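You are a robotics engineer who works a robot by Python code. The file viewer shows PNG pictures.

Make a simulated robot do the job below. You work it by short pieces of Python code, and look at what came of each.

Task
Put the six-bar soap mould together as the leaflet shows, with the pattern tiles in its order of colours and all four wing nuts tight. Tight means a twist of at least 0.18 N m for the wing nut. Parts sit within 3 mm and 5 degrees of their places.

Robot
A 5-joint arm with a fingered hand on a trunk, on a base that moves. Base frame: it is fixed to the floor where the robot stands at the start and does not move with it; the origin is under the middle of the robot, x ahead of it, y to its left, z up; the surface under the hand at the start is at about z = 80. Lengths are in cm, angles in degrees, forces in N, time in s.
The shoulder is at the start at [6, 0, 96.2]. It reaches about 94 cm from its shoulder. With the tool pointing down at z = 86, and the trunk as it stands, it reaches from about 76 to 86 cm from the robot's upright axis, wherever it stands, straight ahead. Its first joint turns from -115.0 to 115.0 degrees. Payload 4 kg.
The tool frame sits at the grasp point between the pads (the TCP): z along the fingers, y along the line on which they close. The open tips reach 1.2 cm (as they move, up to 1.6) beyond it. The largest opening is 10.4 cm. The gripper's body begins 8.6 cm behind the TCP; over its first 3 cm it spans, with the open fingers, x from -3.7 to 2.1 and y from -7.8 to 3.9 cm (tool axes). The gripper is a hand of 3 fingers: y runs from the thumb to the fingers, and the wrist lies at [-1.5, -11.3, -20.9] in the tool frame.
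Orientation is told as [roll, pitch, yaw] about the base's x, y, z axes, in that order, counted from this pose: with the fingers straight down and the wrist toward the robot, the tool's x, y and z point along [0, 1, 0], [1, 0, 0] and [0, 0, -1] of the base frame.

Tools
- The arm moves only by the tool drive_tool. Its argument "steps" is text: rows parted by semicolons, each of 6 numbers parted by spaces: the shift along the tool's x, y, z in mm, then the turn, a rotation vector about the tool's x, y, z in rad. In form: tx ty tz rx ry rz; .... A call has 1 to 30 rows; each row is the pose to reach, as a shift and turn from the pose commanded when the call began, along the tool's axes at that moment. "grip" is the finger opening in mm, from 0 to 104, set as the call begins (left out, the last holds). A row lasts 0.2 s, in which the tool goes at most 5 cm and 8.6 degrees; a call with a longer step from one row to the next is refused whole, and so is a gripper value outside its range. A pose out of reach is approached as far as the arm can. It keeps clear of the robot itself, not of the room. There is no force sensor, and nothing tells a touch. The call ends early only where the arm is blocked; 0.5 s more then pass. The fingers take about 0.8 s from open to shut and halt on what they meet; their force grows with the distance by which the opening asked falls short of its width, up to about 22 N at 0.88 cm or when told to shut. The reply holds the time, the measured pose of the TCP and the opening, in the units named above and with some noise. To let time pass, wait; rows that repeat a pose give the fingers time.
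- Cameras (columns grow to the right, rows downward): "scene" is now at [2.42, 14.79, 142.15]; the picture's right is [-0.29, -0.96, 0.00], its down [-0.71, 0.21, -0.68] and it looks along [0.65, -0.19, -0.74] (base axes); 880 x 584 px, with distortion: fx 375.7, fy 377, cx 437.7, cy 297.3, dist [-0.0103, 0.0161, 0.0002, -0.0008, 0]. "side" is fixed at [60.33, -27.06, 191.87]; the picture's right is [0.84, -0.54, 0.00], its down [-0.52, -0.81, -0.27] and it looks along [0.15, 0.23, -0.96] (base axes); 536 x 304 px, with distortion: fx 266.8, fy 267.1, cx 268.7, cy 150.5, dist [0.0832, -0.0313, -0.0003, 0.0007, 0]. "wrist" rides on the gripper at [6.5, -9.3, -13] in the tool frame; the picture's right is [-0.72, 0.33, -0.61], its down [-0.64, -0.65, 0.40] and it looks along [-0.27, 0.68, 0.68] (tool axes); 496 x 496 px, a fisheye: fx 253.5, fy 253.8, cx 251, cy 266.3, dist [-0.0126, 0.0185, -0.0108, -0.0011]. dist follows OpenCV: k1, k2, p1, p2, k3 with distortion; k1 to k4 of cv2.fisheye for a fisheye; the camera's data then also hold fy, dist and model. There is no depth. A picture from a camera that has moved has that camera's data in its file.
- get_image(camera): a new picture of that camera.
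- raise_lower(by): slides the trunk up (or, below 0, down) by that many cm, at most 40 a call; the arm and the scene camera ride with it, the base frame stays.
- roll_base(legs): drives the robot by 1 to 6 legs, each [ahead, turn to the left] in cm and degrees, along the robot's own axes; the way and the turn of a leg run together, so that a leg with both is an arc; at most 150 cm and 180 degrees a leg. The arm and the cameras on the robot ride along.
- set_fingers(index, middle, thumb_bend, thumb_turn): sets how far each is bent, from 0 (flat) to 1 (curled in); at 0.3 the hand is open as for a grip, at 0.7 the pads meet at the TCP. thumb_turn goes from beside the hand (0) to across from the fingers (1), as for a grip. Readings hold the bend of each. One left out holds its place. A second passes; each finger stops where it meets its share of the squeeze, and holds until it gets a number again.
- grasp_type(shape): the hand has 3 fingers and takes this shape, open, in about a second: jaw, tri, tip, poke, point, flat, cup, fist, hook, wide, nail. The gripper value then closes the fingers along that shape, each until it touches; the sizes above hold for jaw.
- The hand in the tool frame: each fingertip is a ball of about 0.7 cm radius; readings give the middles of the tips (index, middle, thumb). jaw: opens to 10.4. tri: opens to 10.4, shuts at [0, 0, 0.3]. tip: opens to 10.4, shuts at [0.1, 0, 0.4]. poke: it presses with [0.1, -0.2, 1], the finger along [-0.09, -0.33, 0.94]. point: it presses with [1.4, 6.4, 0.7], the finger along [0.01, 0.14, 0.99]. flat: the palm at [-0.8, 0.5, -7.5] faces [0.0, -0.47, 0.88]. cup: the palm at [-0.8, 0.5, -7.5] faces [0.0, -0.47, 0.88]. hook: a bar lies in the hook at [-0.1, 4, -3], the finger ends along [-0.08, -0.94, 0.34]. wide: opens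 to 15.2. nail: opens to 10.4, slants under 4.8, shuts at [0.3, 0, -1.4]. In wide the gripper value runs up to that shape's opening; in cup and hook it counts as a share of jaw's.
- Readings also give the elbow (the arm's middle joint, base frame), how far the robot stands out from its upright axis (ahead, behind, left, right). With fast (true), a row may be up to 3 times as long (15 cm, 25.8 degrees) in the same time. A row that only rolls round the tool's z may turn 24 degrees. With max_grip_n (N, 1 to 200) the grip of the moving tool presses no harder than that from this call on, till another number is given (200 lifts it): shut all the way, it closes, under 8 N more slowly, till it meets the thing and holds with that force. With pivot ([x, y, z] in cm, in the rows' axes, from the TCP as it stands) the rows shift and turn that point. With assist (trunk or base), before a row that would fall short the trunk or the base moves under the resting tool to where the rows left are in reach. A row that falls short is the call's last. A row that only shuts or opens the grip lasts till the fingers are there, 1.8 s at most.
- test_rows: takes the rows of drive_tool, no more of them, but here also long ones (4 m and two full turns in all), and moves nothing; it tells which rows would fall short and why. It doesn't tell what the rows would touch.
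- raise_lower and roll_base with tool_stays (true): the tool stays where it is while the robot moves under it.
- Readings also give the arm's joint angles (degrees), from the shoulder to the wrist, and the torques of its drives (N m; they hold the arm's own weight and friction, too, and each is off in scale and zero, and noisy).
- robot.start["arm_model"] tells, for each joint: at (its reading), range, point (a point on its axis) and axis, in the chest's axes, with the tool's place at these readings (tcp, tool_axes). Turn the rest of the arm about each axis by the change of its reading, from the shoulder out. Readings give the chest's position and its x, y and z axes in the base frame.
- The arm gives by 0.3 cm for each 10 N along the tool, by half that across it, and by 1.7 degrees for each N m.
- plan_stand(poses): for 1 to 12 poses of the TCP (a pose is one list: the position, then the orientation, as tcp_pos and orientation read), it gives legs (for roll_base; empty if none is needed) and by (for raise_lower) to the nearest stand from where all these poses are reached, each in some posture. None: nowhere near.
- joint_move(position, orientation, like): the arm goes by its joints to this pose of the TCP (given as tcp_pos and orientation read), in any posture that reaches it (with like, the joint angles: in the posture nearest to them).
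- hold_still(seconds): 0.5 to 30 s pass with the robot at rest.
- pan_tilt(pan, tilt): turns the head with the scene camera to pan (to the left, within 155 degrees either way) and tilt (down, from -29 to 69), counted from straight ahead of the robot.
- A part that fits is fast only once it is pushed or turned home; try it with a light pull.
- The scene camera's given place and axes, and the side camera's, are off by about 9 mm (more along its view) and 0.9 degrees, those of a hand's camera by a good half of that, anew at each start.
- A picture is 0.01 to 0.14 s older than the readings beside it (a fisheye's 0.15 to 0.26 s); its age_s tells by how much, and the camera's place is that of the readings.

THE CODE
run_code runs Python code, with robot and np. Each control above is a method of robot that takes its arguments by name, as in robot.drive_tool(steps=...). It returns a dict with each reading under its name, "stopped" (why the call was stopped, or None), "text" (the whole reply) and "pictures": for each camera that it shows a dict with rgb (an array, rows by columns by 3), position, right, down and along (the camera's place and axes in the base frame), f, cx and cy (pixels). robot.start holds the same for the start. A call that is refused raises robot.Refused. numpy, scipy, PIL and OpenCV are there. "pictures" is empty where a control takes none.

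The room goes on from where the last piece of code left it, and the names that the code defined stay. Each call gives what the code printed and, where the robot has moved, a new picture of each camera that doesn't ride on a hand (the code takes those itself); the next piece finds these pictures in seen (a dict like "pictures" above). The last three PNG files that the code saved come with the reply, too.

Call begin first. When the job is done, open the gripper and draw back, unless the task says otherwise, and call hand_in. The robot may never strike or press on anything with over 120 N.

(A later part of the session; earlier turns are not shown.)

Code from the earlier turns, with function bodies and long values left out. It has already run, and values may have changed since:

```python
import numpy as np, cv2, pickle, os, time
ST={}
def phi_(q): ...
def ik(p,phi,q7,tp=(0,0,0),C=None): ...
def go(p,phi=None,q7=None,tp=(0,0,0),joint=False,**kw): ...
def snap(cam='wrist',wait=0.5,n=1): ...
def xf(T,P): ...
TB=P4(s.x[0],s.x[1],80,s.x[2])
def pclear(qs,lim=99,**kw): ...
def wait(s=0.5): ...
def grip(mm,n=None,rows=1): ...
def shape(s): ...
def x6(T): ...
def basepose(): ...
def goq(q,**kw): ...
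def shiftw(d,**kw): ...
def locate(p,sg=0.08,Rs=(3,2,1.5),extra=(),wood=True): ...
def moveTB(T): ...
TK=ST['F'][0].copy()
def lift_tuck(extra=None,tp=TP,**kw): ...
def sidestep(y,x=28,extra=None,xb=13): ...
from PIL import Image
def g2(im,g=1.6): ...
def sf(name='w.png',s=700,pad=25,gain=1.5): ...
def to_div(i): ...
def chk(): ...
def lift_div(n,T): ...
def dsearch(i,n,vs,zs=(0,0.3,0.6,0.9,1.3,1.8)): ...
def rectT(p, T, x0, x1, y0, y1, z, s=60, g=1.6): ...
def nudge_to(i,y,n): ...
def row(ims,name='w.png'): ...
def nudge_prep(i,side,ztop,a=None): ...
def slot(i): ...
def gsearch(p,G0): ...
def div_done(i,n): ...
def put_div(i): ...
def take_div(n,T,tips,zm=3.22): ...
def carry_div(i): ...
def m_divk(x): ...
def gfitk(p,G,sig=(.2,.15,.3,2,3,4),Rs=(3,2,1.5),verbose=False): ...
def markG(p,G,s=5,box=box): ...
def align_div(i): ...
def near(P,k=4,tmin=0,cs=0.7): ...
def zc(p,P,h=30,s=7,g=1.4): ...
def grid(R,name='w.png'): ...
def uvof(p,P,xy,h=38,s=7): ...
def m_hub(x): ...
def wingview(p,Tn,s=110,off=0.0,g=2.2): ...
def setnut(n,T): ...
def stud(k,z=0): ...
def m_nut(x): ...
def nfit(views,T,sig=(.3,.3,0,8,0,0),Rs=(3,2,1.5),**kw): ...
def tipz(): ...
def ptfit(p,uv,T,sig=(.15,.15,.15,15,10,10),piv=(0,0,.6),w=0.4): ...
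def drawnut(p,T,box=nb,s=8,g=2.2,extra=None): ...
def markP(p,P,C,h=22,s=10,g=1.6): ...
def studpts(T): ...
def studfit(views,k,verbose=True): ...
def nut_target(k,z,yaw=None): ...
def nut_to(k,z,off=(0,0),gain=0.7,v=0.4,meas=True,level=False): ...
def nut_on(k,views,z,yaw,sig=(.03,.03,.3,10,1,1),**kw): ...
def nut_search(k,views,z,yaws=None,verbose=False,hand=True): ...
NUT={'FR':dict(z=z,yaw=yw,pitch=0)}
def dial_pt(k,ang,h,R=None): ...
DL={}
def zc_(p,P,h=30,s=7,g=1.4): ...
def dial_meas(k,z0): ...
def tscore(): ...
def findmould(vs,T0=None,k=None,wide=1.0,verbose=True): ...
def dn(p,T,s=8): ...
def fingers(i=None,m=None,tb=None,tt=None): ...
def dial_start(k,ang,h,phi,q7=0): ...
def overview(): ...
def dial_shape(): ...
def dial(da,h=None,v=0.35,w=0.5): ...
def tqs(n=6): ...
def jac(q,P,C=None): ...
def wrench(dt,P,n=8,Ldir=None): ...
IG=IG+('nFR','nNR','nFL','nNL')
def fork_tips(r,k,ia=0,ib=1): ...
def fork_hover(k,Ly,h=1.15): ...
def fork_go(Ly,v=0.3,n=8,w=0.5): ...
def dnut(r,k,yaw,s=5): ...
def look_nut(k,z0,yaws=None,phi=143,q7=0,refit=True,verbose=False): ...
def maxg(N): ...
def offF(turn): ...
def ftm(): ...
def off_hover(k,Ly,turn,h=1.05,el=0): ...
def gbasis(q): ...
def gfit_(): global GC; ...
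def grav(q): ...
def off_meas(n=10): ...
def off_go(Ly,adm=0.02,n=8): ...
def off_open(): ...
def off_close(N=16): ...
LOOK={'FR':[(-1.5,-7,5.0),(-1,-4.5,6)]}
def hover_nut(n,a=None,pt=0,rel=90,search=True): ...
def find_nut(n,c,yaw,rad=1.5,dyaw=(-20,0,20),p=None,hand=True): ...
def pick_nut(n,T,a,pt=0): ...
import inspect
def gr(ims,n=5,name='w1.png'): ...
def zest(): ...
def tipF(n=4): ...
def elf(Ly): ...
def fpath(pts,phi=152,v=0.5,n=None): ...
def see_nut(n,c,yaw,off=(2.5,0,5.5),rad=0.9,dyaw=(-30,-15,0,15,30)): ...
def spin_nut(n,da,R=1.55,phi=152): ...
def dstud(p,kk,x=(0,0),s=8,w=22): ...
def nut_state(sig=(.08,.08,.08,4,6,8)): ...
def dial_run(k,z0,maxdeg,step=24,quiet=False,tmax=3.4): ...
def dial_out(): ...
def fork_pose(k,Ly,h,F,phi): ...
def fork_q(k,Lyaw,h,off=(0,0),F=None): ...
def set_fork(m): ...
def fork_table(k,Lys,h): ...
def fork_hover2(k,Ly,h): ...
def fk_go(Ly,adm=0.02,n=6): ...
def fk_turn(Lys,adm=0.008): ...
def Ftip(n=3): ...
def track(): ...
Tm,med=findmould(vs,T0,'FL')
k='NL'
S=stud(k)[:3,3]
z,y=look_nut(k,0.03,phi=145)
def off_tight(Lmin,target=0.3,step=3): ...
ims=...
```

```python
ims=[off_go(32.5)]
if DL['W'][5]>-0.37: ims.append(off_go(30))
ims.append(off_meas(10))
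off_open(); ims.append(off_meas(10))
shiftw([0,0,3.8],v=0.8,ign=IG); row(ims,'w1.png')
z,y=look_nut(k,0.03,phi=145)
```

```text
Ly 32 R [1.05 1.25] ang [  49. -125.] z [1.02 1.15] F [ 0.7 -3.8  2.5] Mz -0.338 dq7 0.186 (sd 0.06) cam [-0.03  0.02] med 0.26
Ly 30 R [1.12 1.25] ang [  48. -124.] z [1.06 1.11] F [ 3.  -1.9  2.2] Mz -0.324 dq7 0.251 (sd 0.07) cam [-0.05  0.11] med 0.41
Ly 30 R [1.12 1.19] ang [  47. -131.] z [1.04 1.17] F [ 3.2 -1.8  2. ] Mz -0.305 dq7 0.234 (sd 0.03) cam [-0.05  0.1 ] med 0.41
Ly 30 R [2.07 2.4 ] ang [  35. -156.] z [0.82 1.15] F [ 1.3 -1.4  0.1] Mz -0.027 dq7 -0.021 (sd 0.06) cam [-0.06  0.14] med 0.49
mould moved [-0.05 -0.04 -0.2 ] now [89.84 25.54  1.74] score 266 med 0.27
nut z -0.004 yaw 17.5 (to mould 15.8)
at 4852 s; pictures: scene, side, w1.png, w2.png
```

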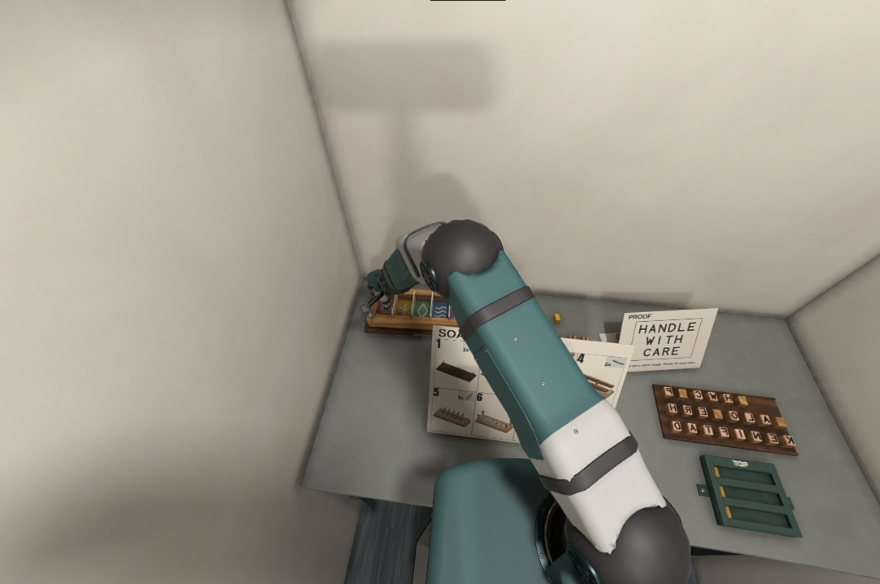

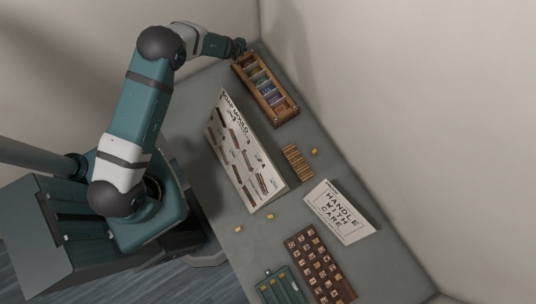

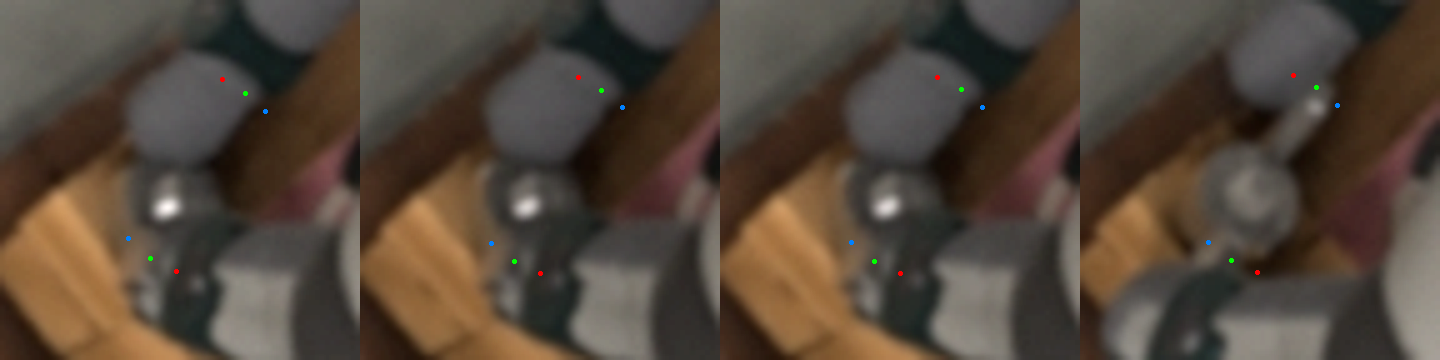

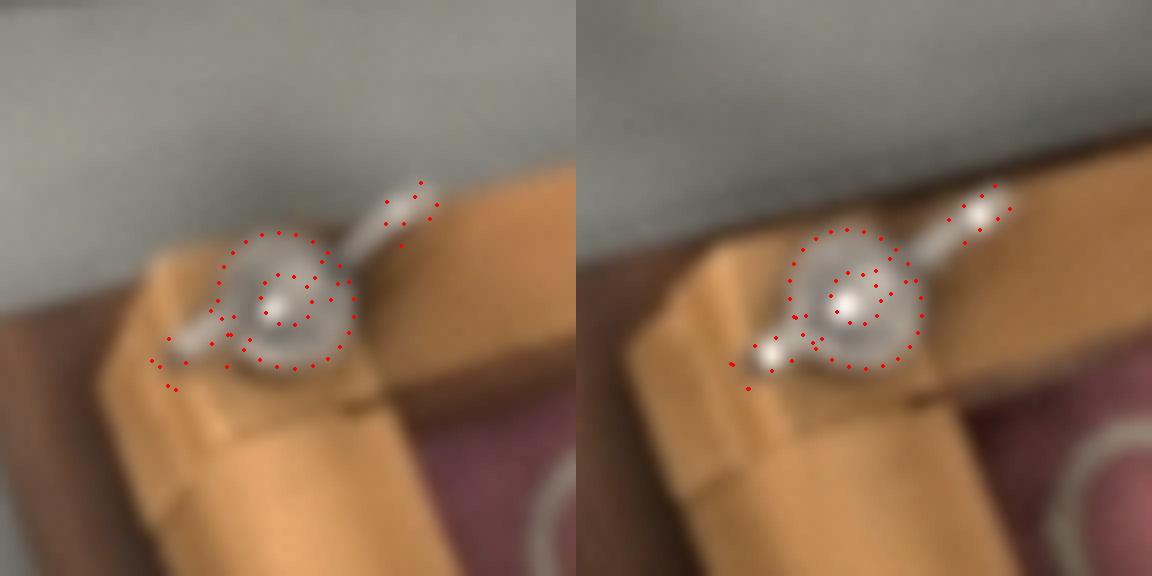

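```python
k='FL'; z,y=look_nut(k,0.03,phi=145)
ims=[off_hover(k,y+27,1.0,h=1.0,el=5)]; print(ST['F'].ravel())
maxg(6); fingers(0.74,None,0.745); wait(0.8); ims.append(off_meas(6)); print(ST['F'].ravel())
row(ims,'w1.png')
```

```text
mould moved [ 0.01 -0.03  0.06] now [89.85 25.51  1.8 ] score 278 med 0.32
nut z 0.093 yaw 40.5 (to mould 38.7)
q [-35.939  83.631  49.821   6.789 -28.727] phi 140.2 {'studs': 1.04, 'endB': 0.81, 'longA': 0.31, 'nFL': 0.23} open tips [ 0.66  2.09  0.93 -0.76 -2.01  1.18]
centre [-0.08  0.11  2.64] cam [-0.12  0.    0.2 ] med 0.46
baseline [ -0.01 -26.28  -7.33  -0.55   0.18]
Ly 67 R [2.26 2.08] ang [  76. -114.] z [1.07 1.33]  cam [-0.15  0.1 ] med 0.46
[ 0.82  2.1   0.24 -0.93 -0.45 -4.62 -0.09 -2.14  0.34]
Ly 67 R [1.39 1.37] ang [  79. -111.] z [1.13 1.42] F [-1.7  2.5 -0.4] Mz -0.035 dq7 0.160 (sd 0.04) cam [-0.16  0.11] med 0.53
[ 0.66  1.24  0.29 -0.93 -0.45 -4.62 -0.1  -1.42  0.28]
at 4870 s; pictures: scene, side, w2.png, w1.png
```

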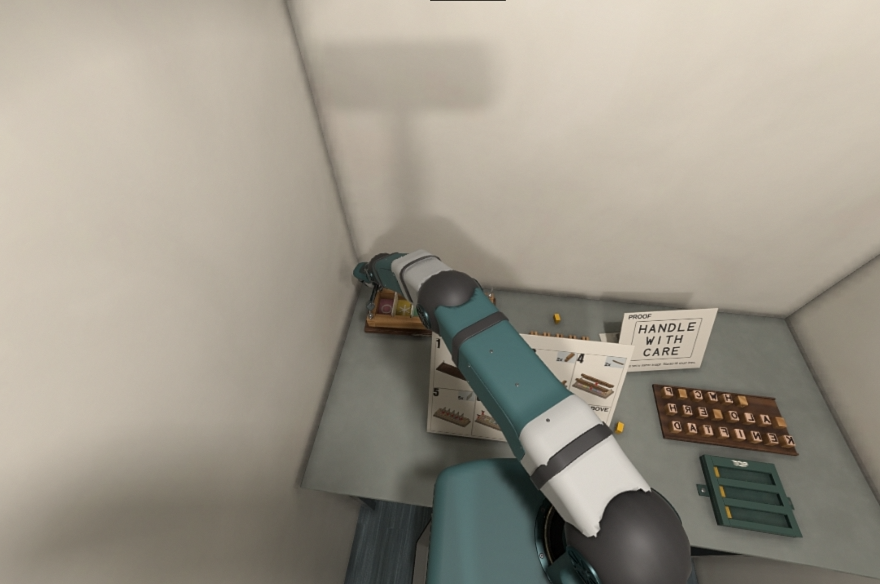

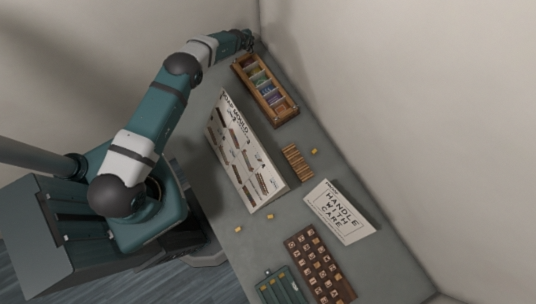

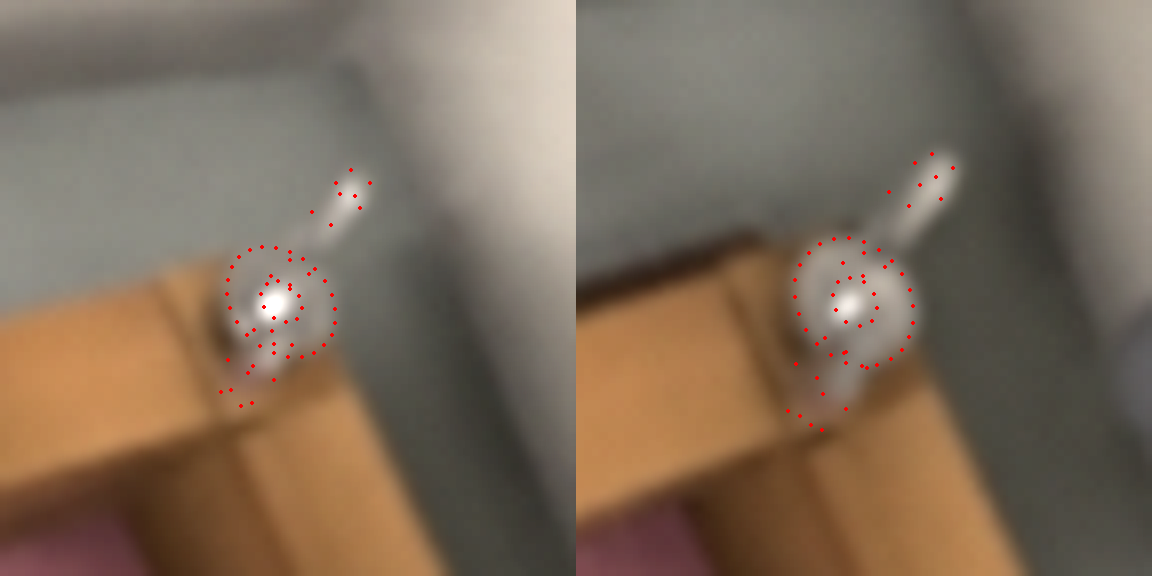

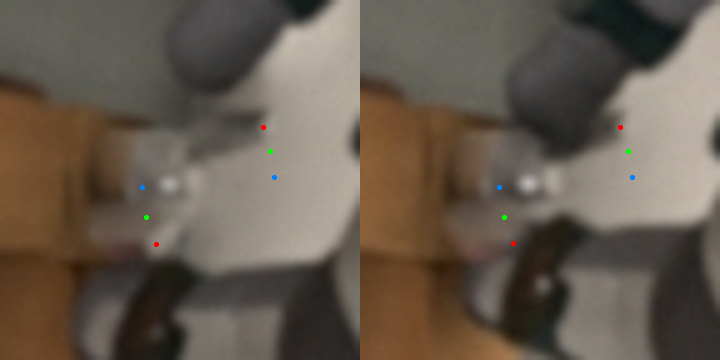

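```python
DL['dh']-=0.15; ims=[off_go(DL['Ly'],adm=0.01,n=4)]
maxg(13); fingers(0.74,None,0.745); wait(0.8); ims.append(off_meas(8))
exec(inspect.getsource(off_tight).replace("DL['med']>0.6","DL['med']>0.72"))
if DL['R2'].min()>0.85: ims+=off_tight(28,target=0.29)
gr(ims[-10:])
```

```text
Ly 67 R [1.35 1.41] ang [  80. -111.] z [1.09 1.37] F [-1.8  1.7 -1.8] Mz -0.004 dq7 0.112 (sd 0.03) cam [-0.17  0.05] med 0.46
Ly 67 R [1.26 1.19] ang [  81. -108.] z [1.19 1.35] F [-3.2  3.4 -2.7] Mz -0.057 dq7 0.243 (sd 0.02) cam [-0.18  0.07] med 0.49
Ly 64 R [1.23 1.22] ang [  78. -111.] z [1.16 1.29] F [-3.6  2.9 -3.2] Mz -0.101 dq7 0.262 (sd 0.04) cam [-0.16  0.11] med 0.49
Ly 61 R [1.15 1.27] ang [  73. -112.] z [1.11 1.3 ] F [ 1.4  1.8 -0.6] Mz -0.142 dq7 0.145 (sd 0.02) cam [-0.1   0.11] med 0.48
Ly 58 R [1.25 1.29] ang [  74. -106.] z [1.14 1.25] F [ 2.6 -2.8  0.2] Mz -0.206 dq7 0.009 (sd 0.03) cam [-0.13  0.07] med 0.46
Ly 55 R [1.23 1.29] ang [  71. -110.] z [1.04 1.36] F [ 2.4 -1.  -2. ] Mz -0.192 dq7 0.066 (sd 0.02) cam [-0.09  0.03] med 0.50
Ly 52 R [1.23 1.29] ang [  70. -114.] z [1.05 1.35] F [ 2.7 -2.6 -0. ] Mz -0.190 dq7 0.018 (sd 0.03) cam [-0.07  0.05] med 0.46
Ly 49 R [1.21 1.32] ang [  70. -121.] z [1.12 1.39] F [ 1.  -2.5  0.2] Mz -0.169 dq7 0.031 (sd 0.05) cam [-0.14  0.08] med 0.41
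Ly 46 R [1.34 1.26] ang [  68. -119.] z [1.16 1.4 ] F [-0.  -3.3  0. ] Mz -0.197 dq7 0.037 (sd 0.03) cam [-0.09  0.1 ] med 0.48
Ly 43 R [1.31 1.32] ang [  65. -117.] z [1.25 1.33] F [-0.3  0.5  0.1] Mz -0.211 dq7 0.202 (sd 0.03) cam [-0.05  0.14] med 0.47
Ly 40 R [1.35 1.28] ang [  59. -118.] z [1.26 1.3 ] F [ 2.1 -0.7  2. ] Mz -0.232 dq7 0.175 (sd 0.03) cam [-0.03  0.12] med 0.46
Ly 37 R [1.29 1.34] ang [  57. -122.] z [1.26 1.27] F [ 0.4 -1.9  0.4] Mz -0.262 dq7 0.149 (sd 0.04) cam [-0.02  0.06] med 0.48
Ly 34 R [1.33 1.3 ] ang [  52. -122.] z [1.23 1.21] F [ 3.  -1.  -0.4] Mz -0.297 dq7 0.197 (sd 0.04) cam [-0.04  0.02] med 0.34
Ly 31 R [1.3  1.33] ang [  49. -126.] z [1.24 1.19] F [ 1.4 -1.9  0.2] Mz -0.312 dq7 0.188 (sd 0.06) cam [-0.01  0.06] med 0.35
at 4928 s; pictures: scene, side, w1.png
```

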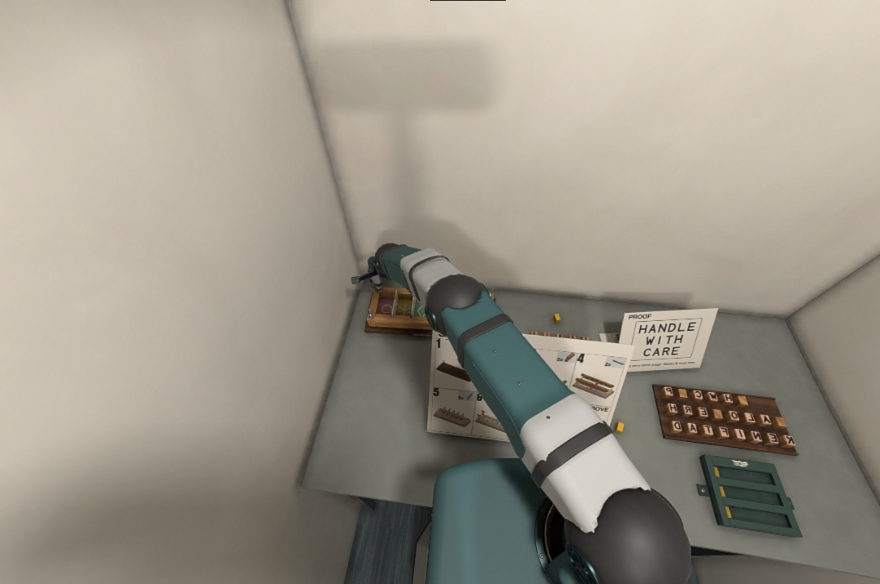

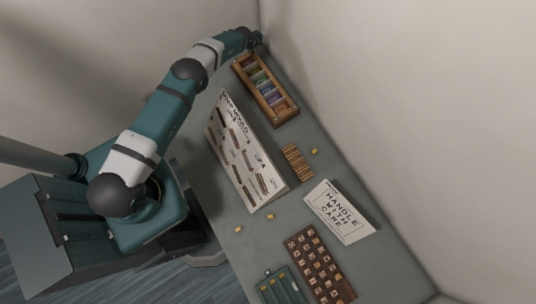

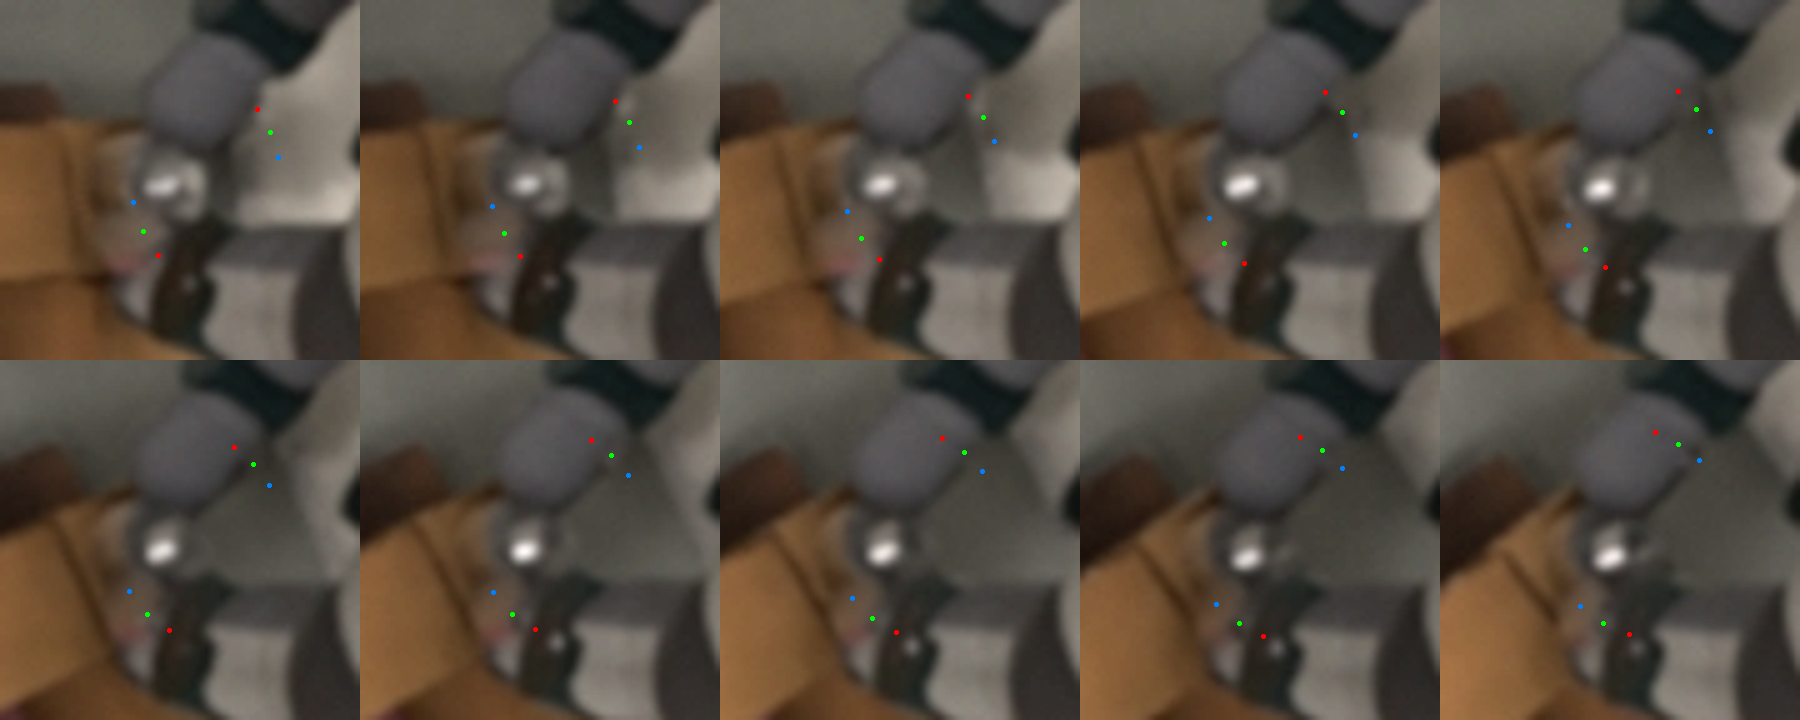

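```python
ims=[off_meas(10)]
off_open(); ims.append(off_meas(10))
shiftw([0,0,3.8],v=0.8,ign=IG); row(ims,'w1.png')
z,y=look_nut(k,0.03,phi=145)
for kk in ('FL','NL'):
  w=NUT[kk]['yaw']
  for turn in (0.95,0.92):
    DL.update(ij=(0,2),FF=offF(turn),el=5); o=[]
    for Ly in (w+28,w+12,w-4):
        q=fork_q(kk,Ly,1.0); c=pclear([q],4); o.append((round(Ly),round(phi_(q)),round(q[2]),round(q[4]),c.get('left'),c.get('back')))
    print(kk,turn,o)
```

```text
Ly 31 R [1.3  1.33] ang [  49. -126.] z [1.24 1.18] F [ 1.6 -1.7 -0.2] Mz -0.282 dq7 0.167 (sd 0.04) cam [-0.    0.07] med 0.36
Ly 31 R [2.44 2.56] ang [  30. -163.] z [0.83 1.24] F [-0.3  1.6  0.4] Mz -0.030 dq7 0.094 (sd 0.10) cam [-0.02  0.06] med 0.31
mould moved [-0.04  0.06  0.08] now [89.81 25.57  1.88] score 273 med 0.30
nut z 0.071 yaw 18.2 (to mould 16.3)
FL 0.95 [(46, 146, 40, -17, 2.59, None), (30, 146, 42, 2, 3.93, None), (14, 144, 49, 22, None, 3.65)]
FL 0.92 [(46, 146, 39, -25, 2.22, None), (30, 146, 40, -6, 3.41, None), (14, 144, 47, 13, None, 3.87)]
NL 0.95 [(46, 146, 72, -11, 3.15, None), (30, 146, 74, 8, None, None), (14, 142, 79, 28, None, None)]
NL 0.92 [(46, 146, 71, -19, 2.76, None), (30, 146, 73, 0, None, None), (14, 143, 78, 19, None, None)]
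at 4948 s; pictures: scene, side, w1.png, w2.png
```

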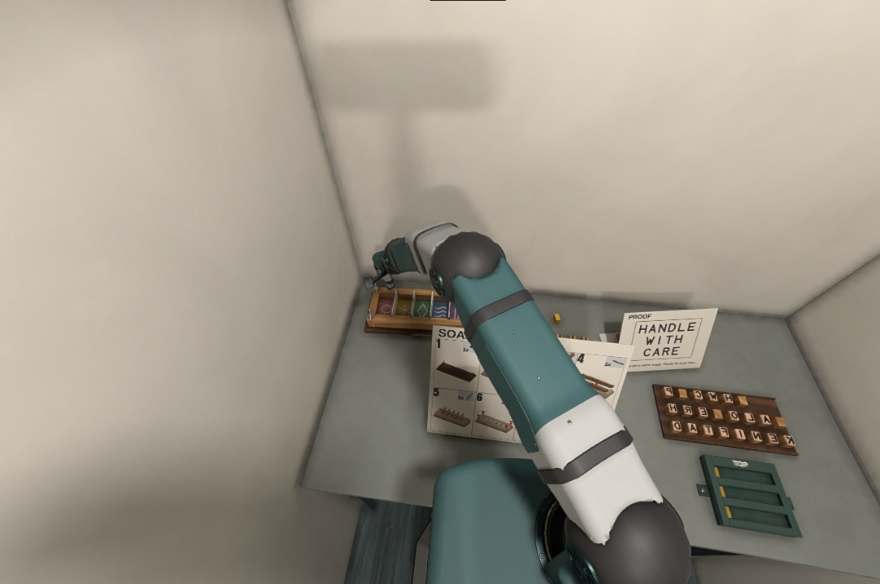

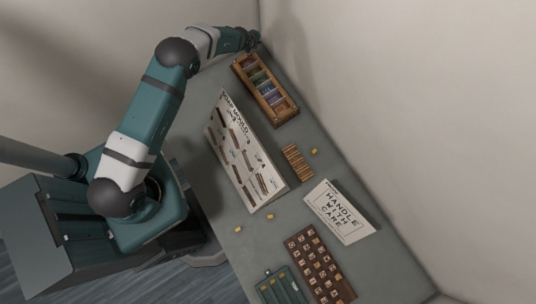

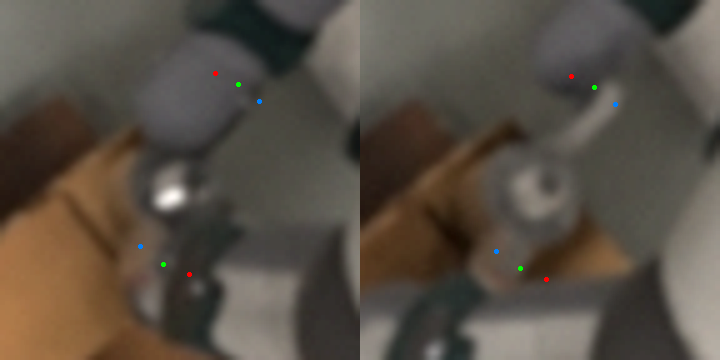

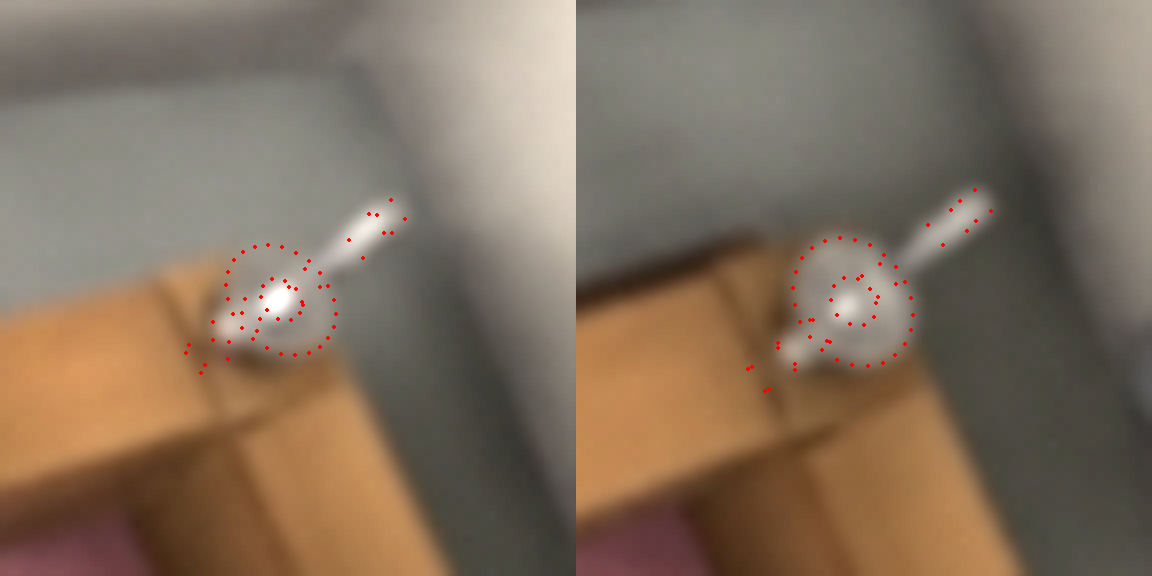

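```python
def off_tight(Lmin,target=0.3,step=3):
    ims=[]; last=0
    while DL['Ly']-step>=Lmin:
        q=fork_q(DL['k'],DL['Ly']-step,DL['h']+DL['dh'],DL['off']); c=pclear([q],3)
        if min(c.get(n,9) for n in ('leaf','left','back'))<0.7: print('clearance',c); break
        ims.append(off_go(DL['Ly']-step)); M=-DL['W'][5]
        if M>target+0.05 or min(M,last)>target or np.abs(DL['W'][:3]).max()>7 or DL['med']>0.72 or DL['R2'].min()<0.85: break
        last=M
    return ims
def bite(k,turn,Lspan,target,N=15,h=0.97):
    fingers(0.58,None,0.6,turn); wait(1.0); w=NUT[k]['yaw']
    ims=[off_hover(k,w+28,turn,h=h,el=5)]
    maxg(6); fingers(0.745,None,0.75); wait(0.8); ims.append(off_meas(4))
    if DL['R2'].min()<0.9: return ims
    maxg(N); fingers(0.745,None,0.75); wait(0.8); ims.append(off_meas(8))
    if DL['R2'].min()>0.9: ims+=off_tight(w+28-Lspan,target=target)
    return ims
ims=bite('FL',0.94,30,0.33); gr(ims[-10:])
```

```text
q [-35.23   87.236  39.951  18.541 -19.691] phi 145.7 {'studs': 1.12, 'endB': 0.58, 'longA': 0.38, 'nFL': 0.27} open tips [ 1.6   1.81  0.81 -1.46 -1.65  1.18]
centre [-0.01  0.23  2.61] cam [-0.09  0.12  0.15] med 0.47
baseline [  0.25 -26.64  -7.72  -0.49   0.21]
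Ly 46 R [2.35 2.27] ang [  49. -132.] z [0.99 1.37]  cam [-0.05  0.14] med 0.47
Ly 46 R [1.45 1.21] ang [  56. -130.] z [1.09 1.32] F [ 1.5  1.6 -0.8] Mz -0.082 dq7 0.099 (sd 0.02) cam [-0.07  0.19] med 0.45
Ly 46 R [1.24 1.2 ] ang [  58. -132.] z [1.16 1.31] F [-0.5  4.6 -1. ] Mz -0.074 dq7 0.243 (sd 0.04) cam [-0.1   0.14] med 0.47
Ly 43 R [1.26 1.2 ] ang [  56. -135.] z [1.16 1.29] F [-0.1  5.4 -2. ] Mz -0.081 dq7 0.273 (sd 0.03) cam [-0.11  0.1 ] med 0.44
Ly 40 R [1.26 1.25] ang [  56. -137.] z [1.11 1.28] F [ 0.   2.2 -2.4] Mz -0.133 dq7 0.181 (sd 0.03) cam [-0.13  0.12] med 0.44
Ly 37 R [1.22 1.24] ang [  49. -140.] z [1.14 1.29] F [ 3.1 -2.  -1.7] Mz -0.251 dq7 0.075 (sd 0.04) cam [-0.08  0.14] med 0.47
Ly 34 R [1.34 1.26] ang [  43. -143.] z [1.15 1.33] F [ 2.2 -1.3 -0.1] Mz -0.262 dq7 0.142 (sd 0.02) cam [-0.05  0.07] med 0.45
Ly 31 R [1.33 1.33] ang [  43. -146.] z [1.14 1.35] F [-0.9  1.8  0.4] Mz -0.282 dq7 0.318 (sd 0.02) cam [-0.11  0.1 ] med 0.44
Ly 28 R [1.3  1.26] ang [  37. -151.] z [1.16 1.35] F [ 0.7 -2.6  1.2] Mz -0.272 dq7 0.131 (sd 0.04) cam [-0.04  0.06] med 0.42
Ly 25 R [1.36 1.27] ang [  34. -147.] z [1.12 1.28] F [ 1.8 -0.8  0.2] Mz -0.314 dq7 0.226 (sd 0.05) cam [-0.03  0.16] med 0.36
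Ly 22 R [1.36 1.27] ang [  31. -150.] z [1.12 1.26] F [ 2.3 -1.1 -0.7] Mz -0.309 dq7 0.199 (sd 0.05) cam [-0.04  0.13] med 0.37
Ly 19 R [1.34 1.33] ang [  29. -155.] z [1.15 1.28] F [-0.1 -0.6 -0.1] Mz -0.307 dq7 0.226 (sd 0.06) cam [-0.04  0.09] med 0.35
Ly 16 R [1.34 1.25] ang [  27. -157.] z [1.13 1.28] F [-1.3  1.7 -1.4] Mz -0.327 dq7 0.299 (sd 0.04) cam [-0.04  0.07] med 0.39
at 5011 s; pictures: scene, side, w1.png
```

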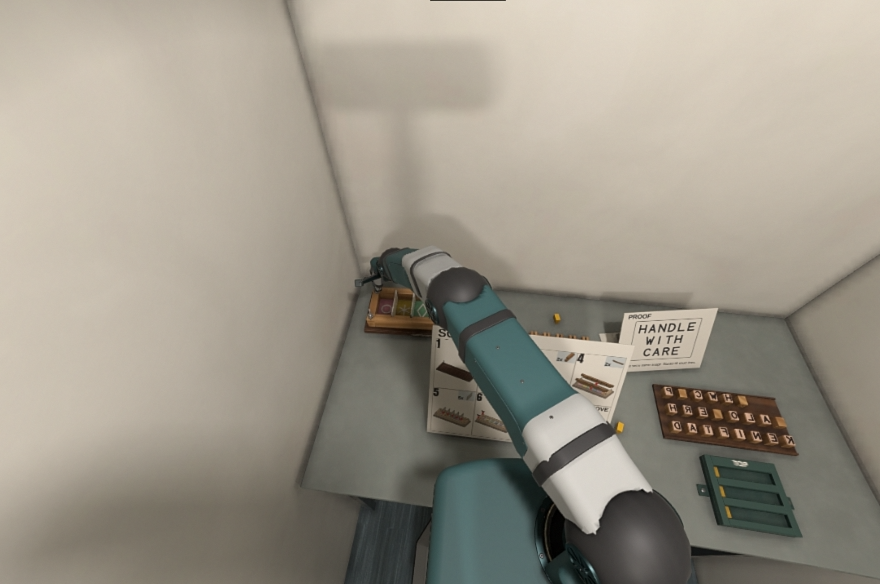

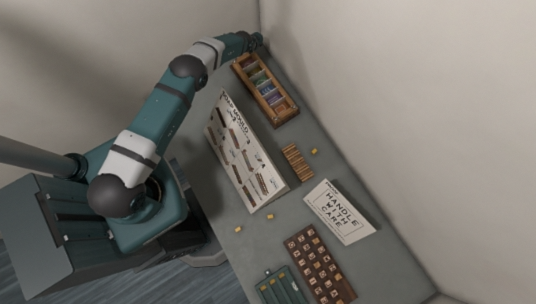

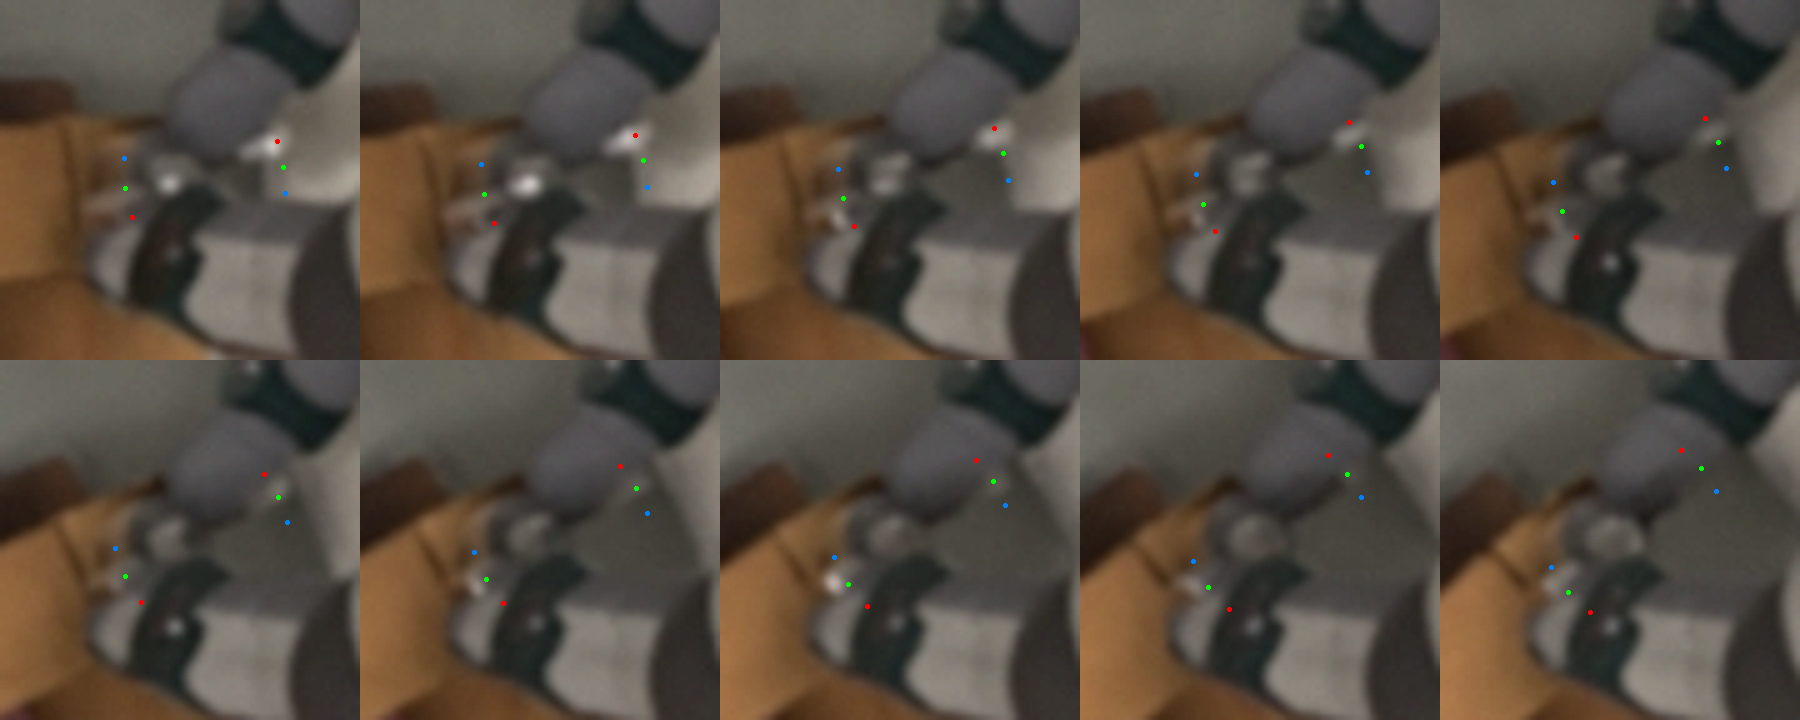

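```python
off_open(); im=off_meas(8); shiftw([0,0,3.8],v=0.8,ign=IG)
z,y=look_nut('FL',0.03,phi=145); Image.open('w2.png').save('w3.png')
k='NL'; z,y=look_nut('NL',0.03,phi=145)
ims=bite('NL',0.93,24,0.32); gr(ims[-10:])
```

```text
Ly 16 R [2.29 2.41] ang [  18. -160.] z [0.92 1.19] F [-0.4  0.1  0.3] Mz 0.047 dq7 -0.033 (sd 0.04) cam [-0.08  0.14] med 0.41
mould moved [ 0.04  0.04 -0.01] now [89.84 25.61  1.87] score 274 med 0.32
nut z 0.069 yaw 178.4 (to mould 176.6)
mould moved [ 0.02  0.01 -0.  ] now [89.87 25.63  1.87] score 246 med 0.27
nut z -0.012 yaw 17.7 (to mould 15.8)
q [-39.582  73.276  71.145   1.871 -16.529] phi 146.3 {'studs': 1.04, 'endB': 0.42, 'longB': 0.4, 'nNL': 0.27} open tips [ 1.63  1.93  0.75 -1.48 -1.69  1.15]
centre [-0.11  0.05  2.65] cam [-0.11  0.06  0.16] med 0.35
baseline [  0.   -24.94  -6.4   -0.48   0.19]
Ly 46 R [2.56 2.24] ang [  54. -136.] z [0.88 1.28]  cam [-0.15  0.07] med 0.35
Ly 46 R [1.29 1.33] ang [  59. -133.] z [1.11 1.1 ] F [0.9 2.2 0. ] Mz -0.067 dq7 0.123 (sd 0.03) cam [-0.15  0.09] med 0.32
Ly 46 R [1.14 1.25] ang [  59. -134.] z [1.1  1.15] F [-1.   5.3 -1. ] Mz -0.107 dq7 0.305 (sd 0.05) cam [-0.14  0.13] med 0.39
Ly 43 R [1.14 1.24] ang [  55. -135.] z [1.09 1.15] F [ 1.9  4.  -1.1] Mz -0.178 dq7 0.266 (sd 0.06) cam [-0.13  0.16] med 0.35
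Ly 40 R [1.11 1.3 ] ang [  46. -137.] z [1.08 1.15] F [ 0.7  3.2 -0.3] Mz -0.238 dq7 0.314 (sd 0.03) cam [-0.23  0.09] med 0.32
Ly 37 R [1.16 1.38] ang [  48. -139.] z [1.11 1.26] F [ 0.5  4.1 -0.1] Mz -0.300 dq7 0.408 (sd 0.04) cam [-0.18  0.1 ] med 0.28
Ly 34 R [1.18 1.37] ang [  47. -144.] z [1.13 1.36] F [ 2.8 -3.6  2.6] Mz -0.344 dq7 0.139 (sd 0.06) cam [-0.3   0.21] med 0.30
Ly 31 R [1.2  1.29] ang [  46. -146.] z [1.16 1.29] F [ 2.1 -1.8  2.6] Mz -0.348 dq7 0.237 (sd 0.05) cam [-0.3   0.26] med 0.29
at 5066 s; pictures: scene, side, w3.png, w2.png, w1.png
```

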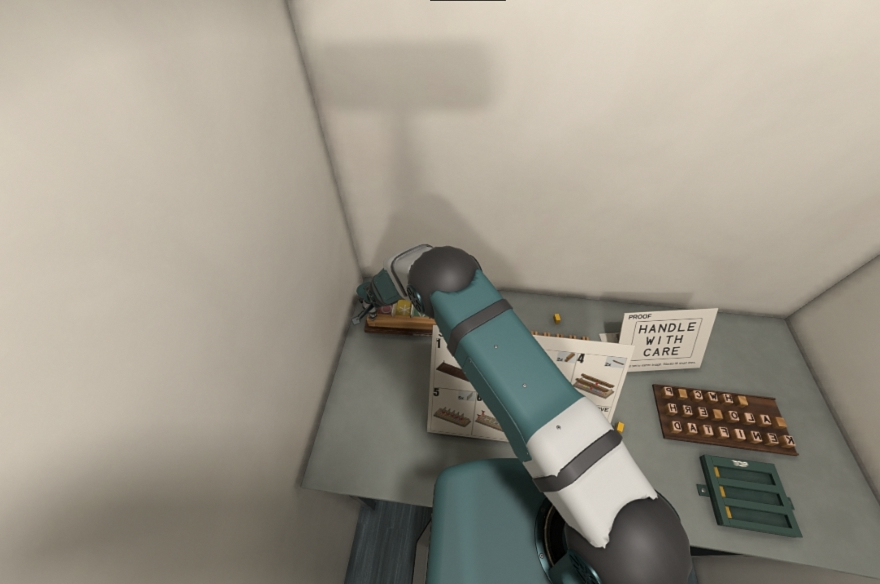

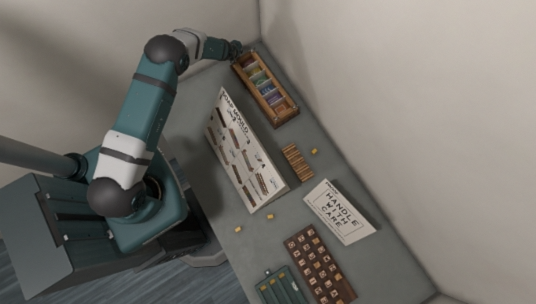

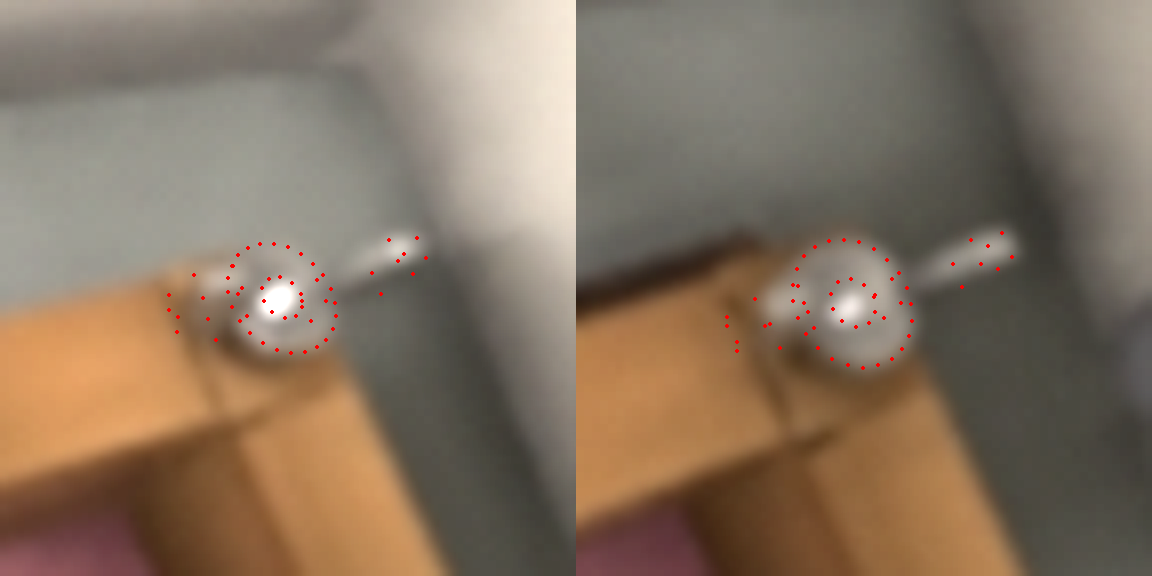

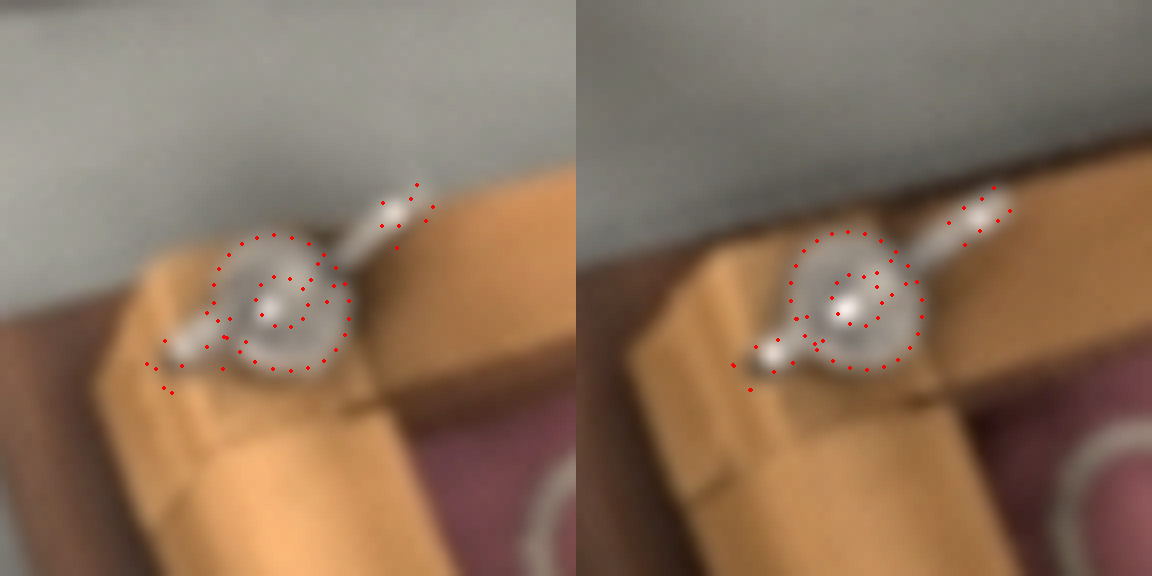

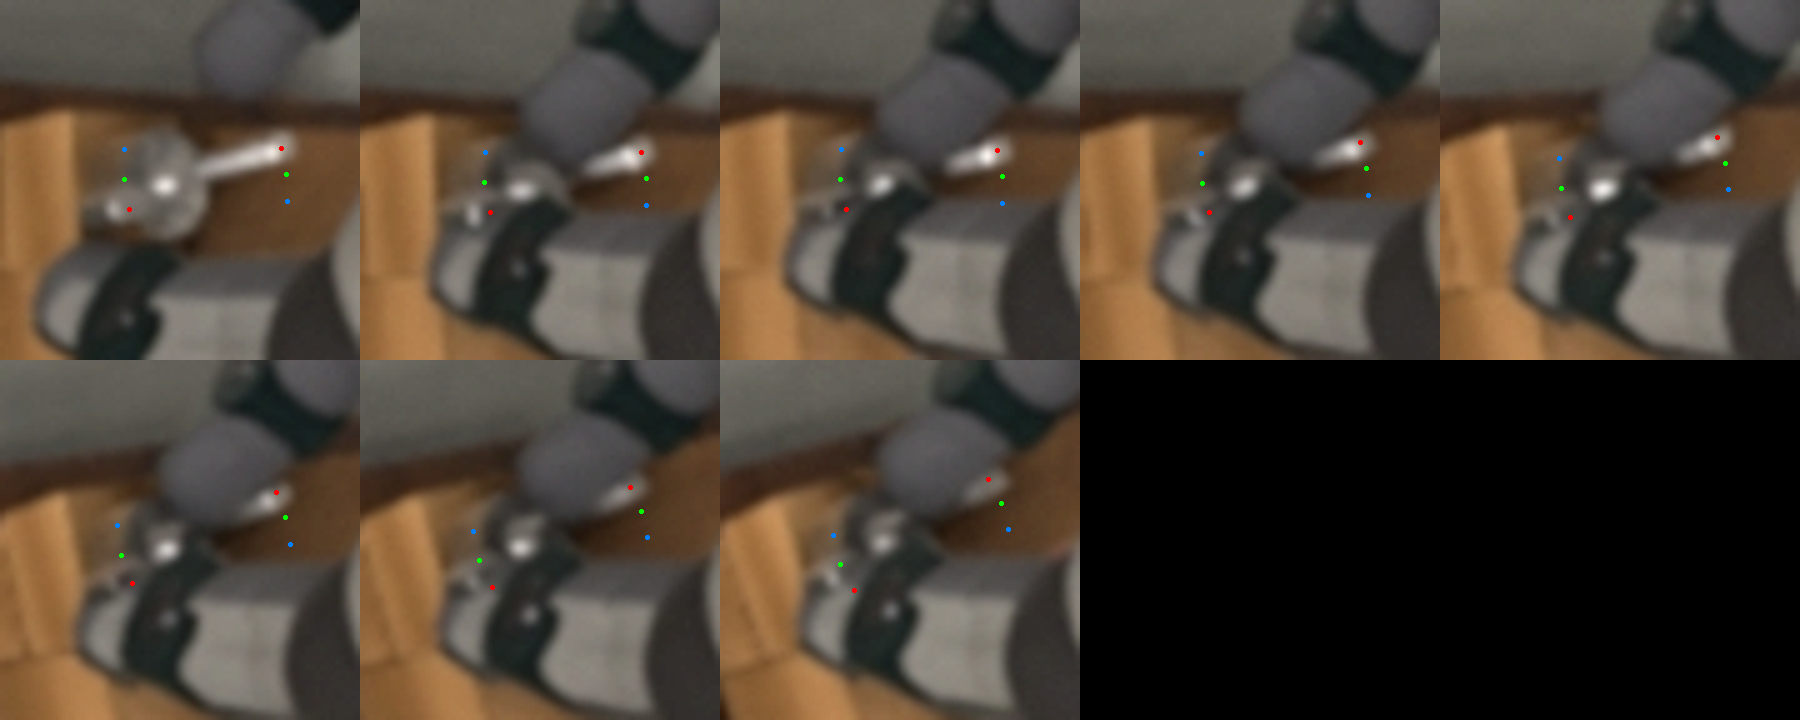

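```python
off_open(); im=off_meas(8); shiftw([0,0,3.8],v=0.8,ign=IG)
z,y=look_nut('NL',0.03,phi=145)
grip(40,200,rows=2)
VI=[]
for yy in (8,-2,-12,-22):
    go(xf(TB,[6.5,yy,14])[0],153,0,TK,v=2.5); VI.append(snap(n=4))
Tm,med=findmould(VI,TB,'FL'); assert med<0.35; moveTB(Tm); print('from first place',np.hypot(*(TB[:2,3]-[88.17,28.65])).round(2))
VR=[locate(p,sg=0.12) for p in VI]
for kk in ('NL','FL','NR','FR'):
    v=VR[:2] if kk[1]=='L' else VR[2:]; z,y,T=nut_search(kk,v,0.03); print(kk,'z %.2f'%z,'wing to mould %.1f'%((y-x6(TB)[3])%180))
row([g2(Image.fromarray(p['rgb'].astype(np.uint8)).resize((960,960),Image.BICUBIC),1.5) for p in (VI[0],VI[2])],'w1.png')
```

```text
Ly 31 R [2.18 2.48] ang [  37. -150.] z [1.18 1.44] F [-0.1 -0.1  0.2] Mz -0.029 dq7 0.022 (sd 0.04) cam [-0.29  0.14] med 0.33
mould moved [-0.01 -0.03 -0.2 ] now [89.86 25.59  1.67] score 241 med 0.25
nut z 0.022 yaw 9.1 (to mould 7.4)
Traceback (most recent call last):
  File "code399", line 6, in <module>
    go(xf(TB,[6.5,yy,14])[0],153,0,TK,v=2.5); VI.append(snap(n=4))
    ~~^^^^^^^^^^^^^^^^^^^^^^^^^^^^^^^^^^^^^^
AssertionError: ('clearance', {'back': 0.45})
at 5082 s; pictures: scene, side, w2.png
```

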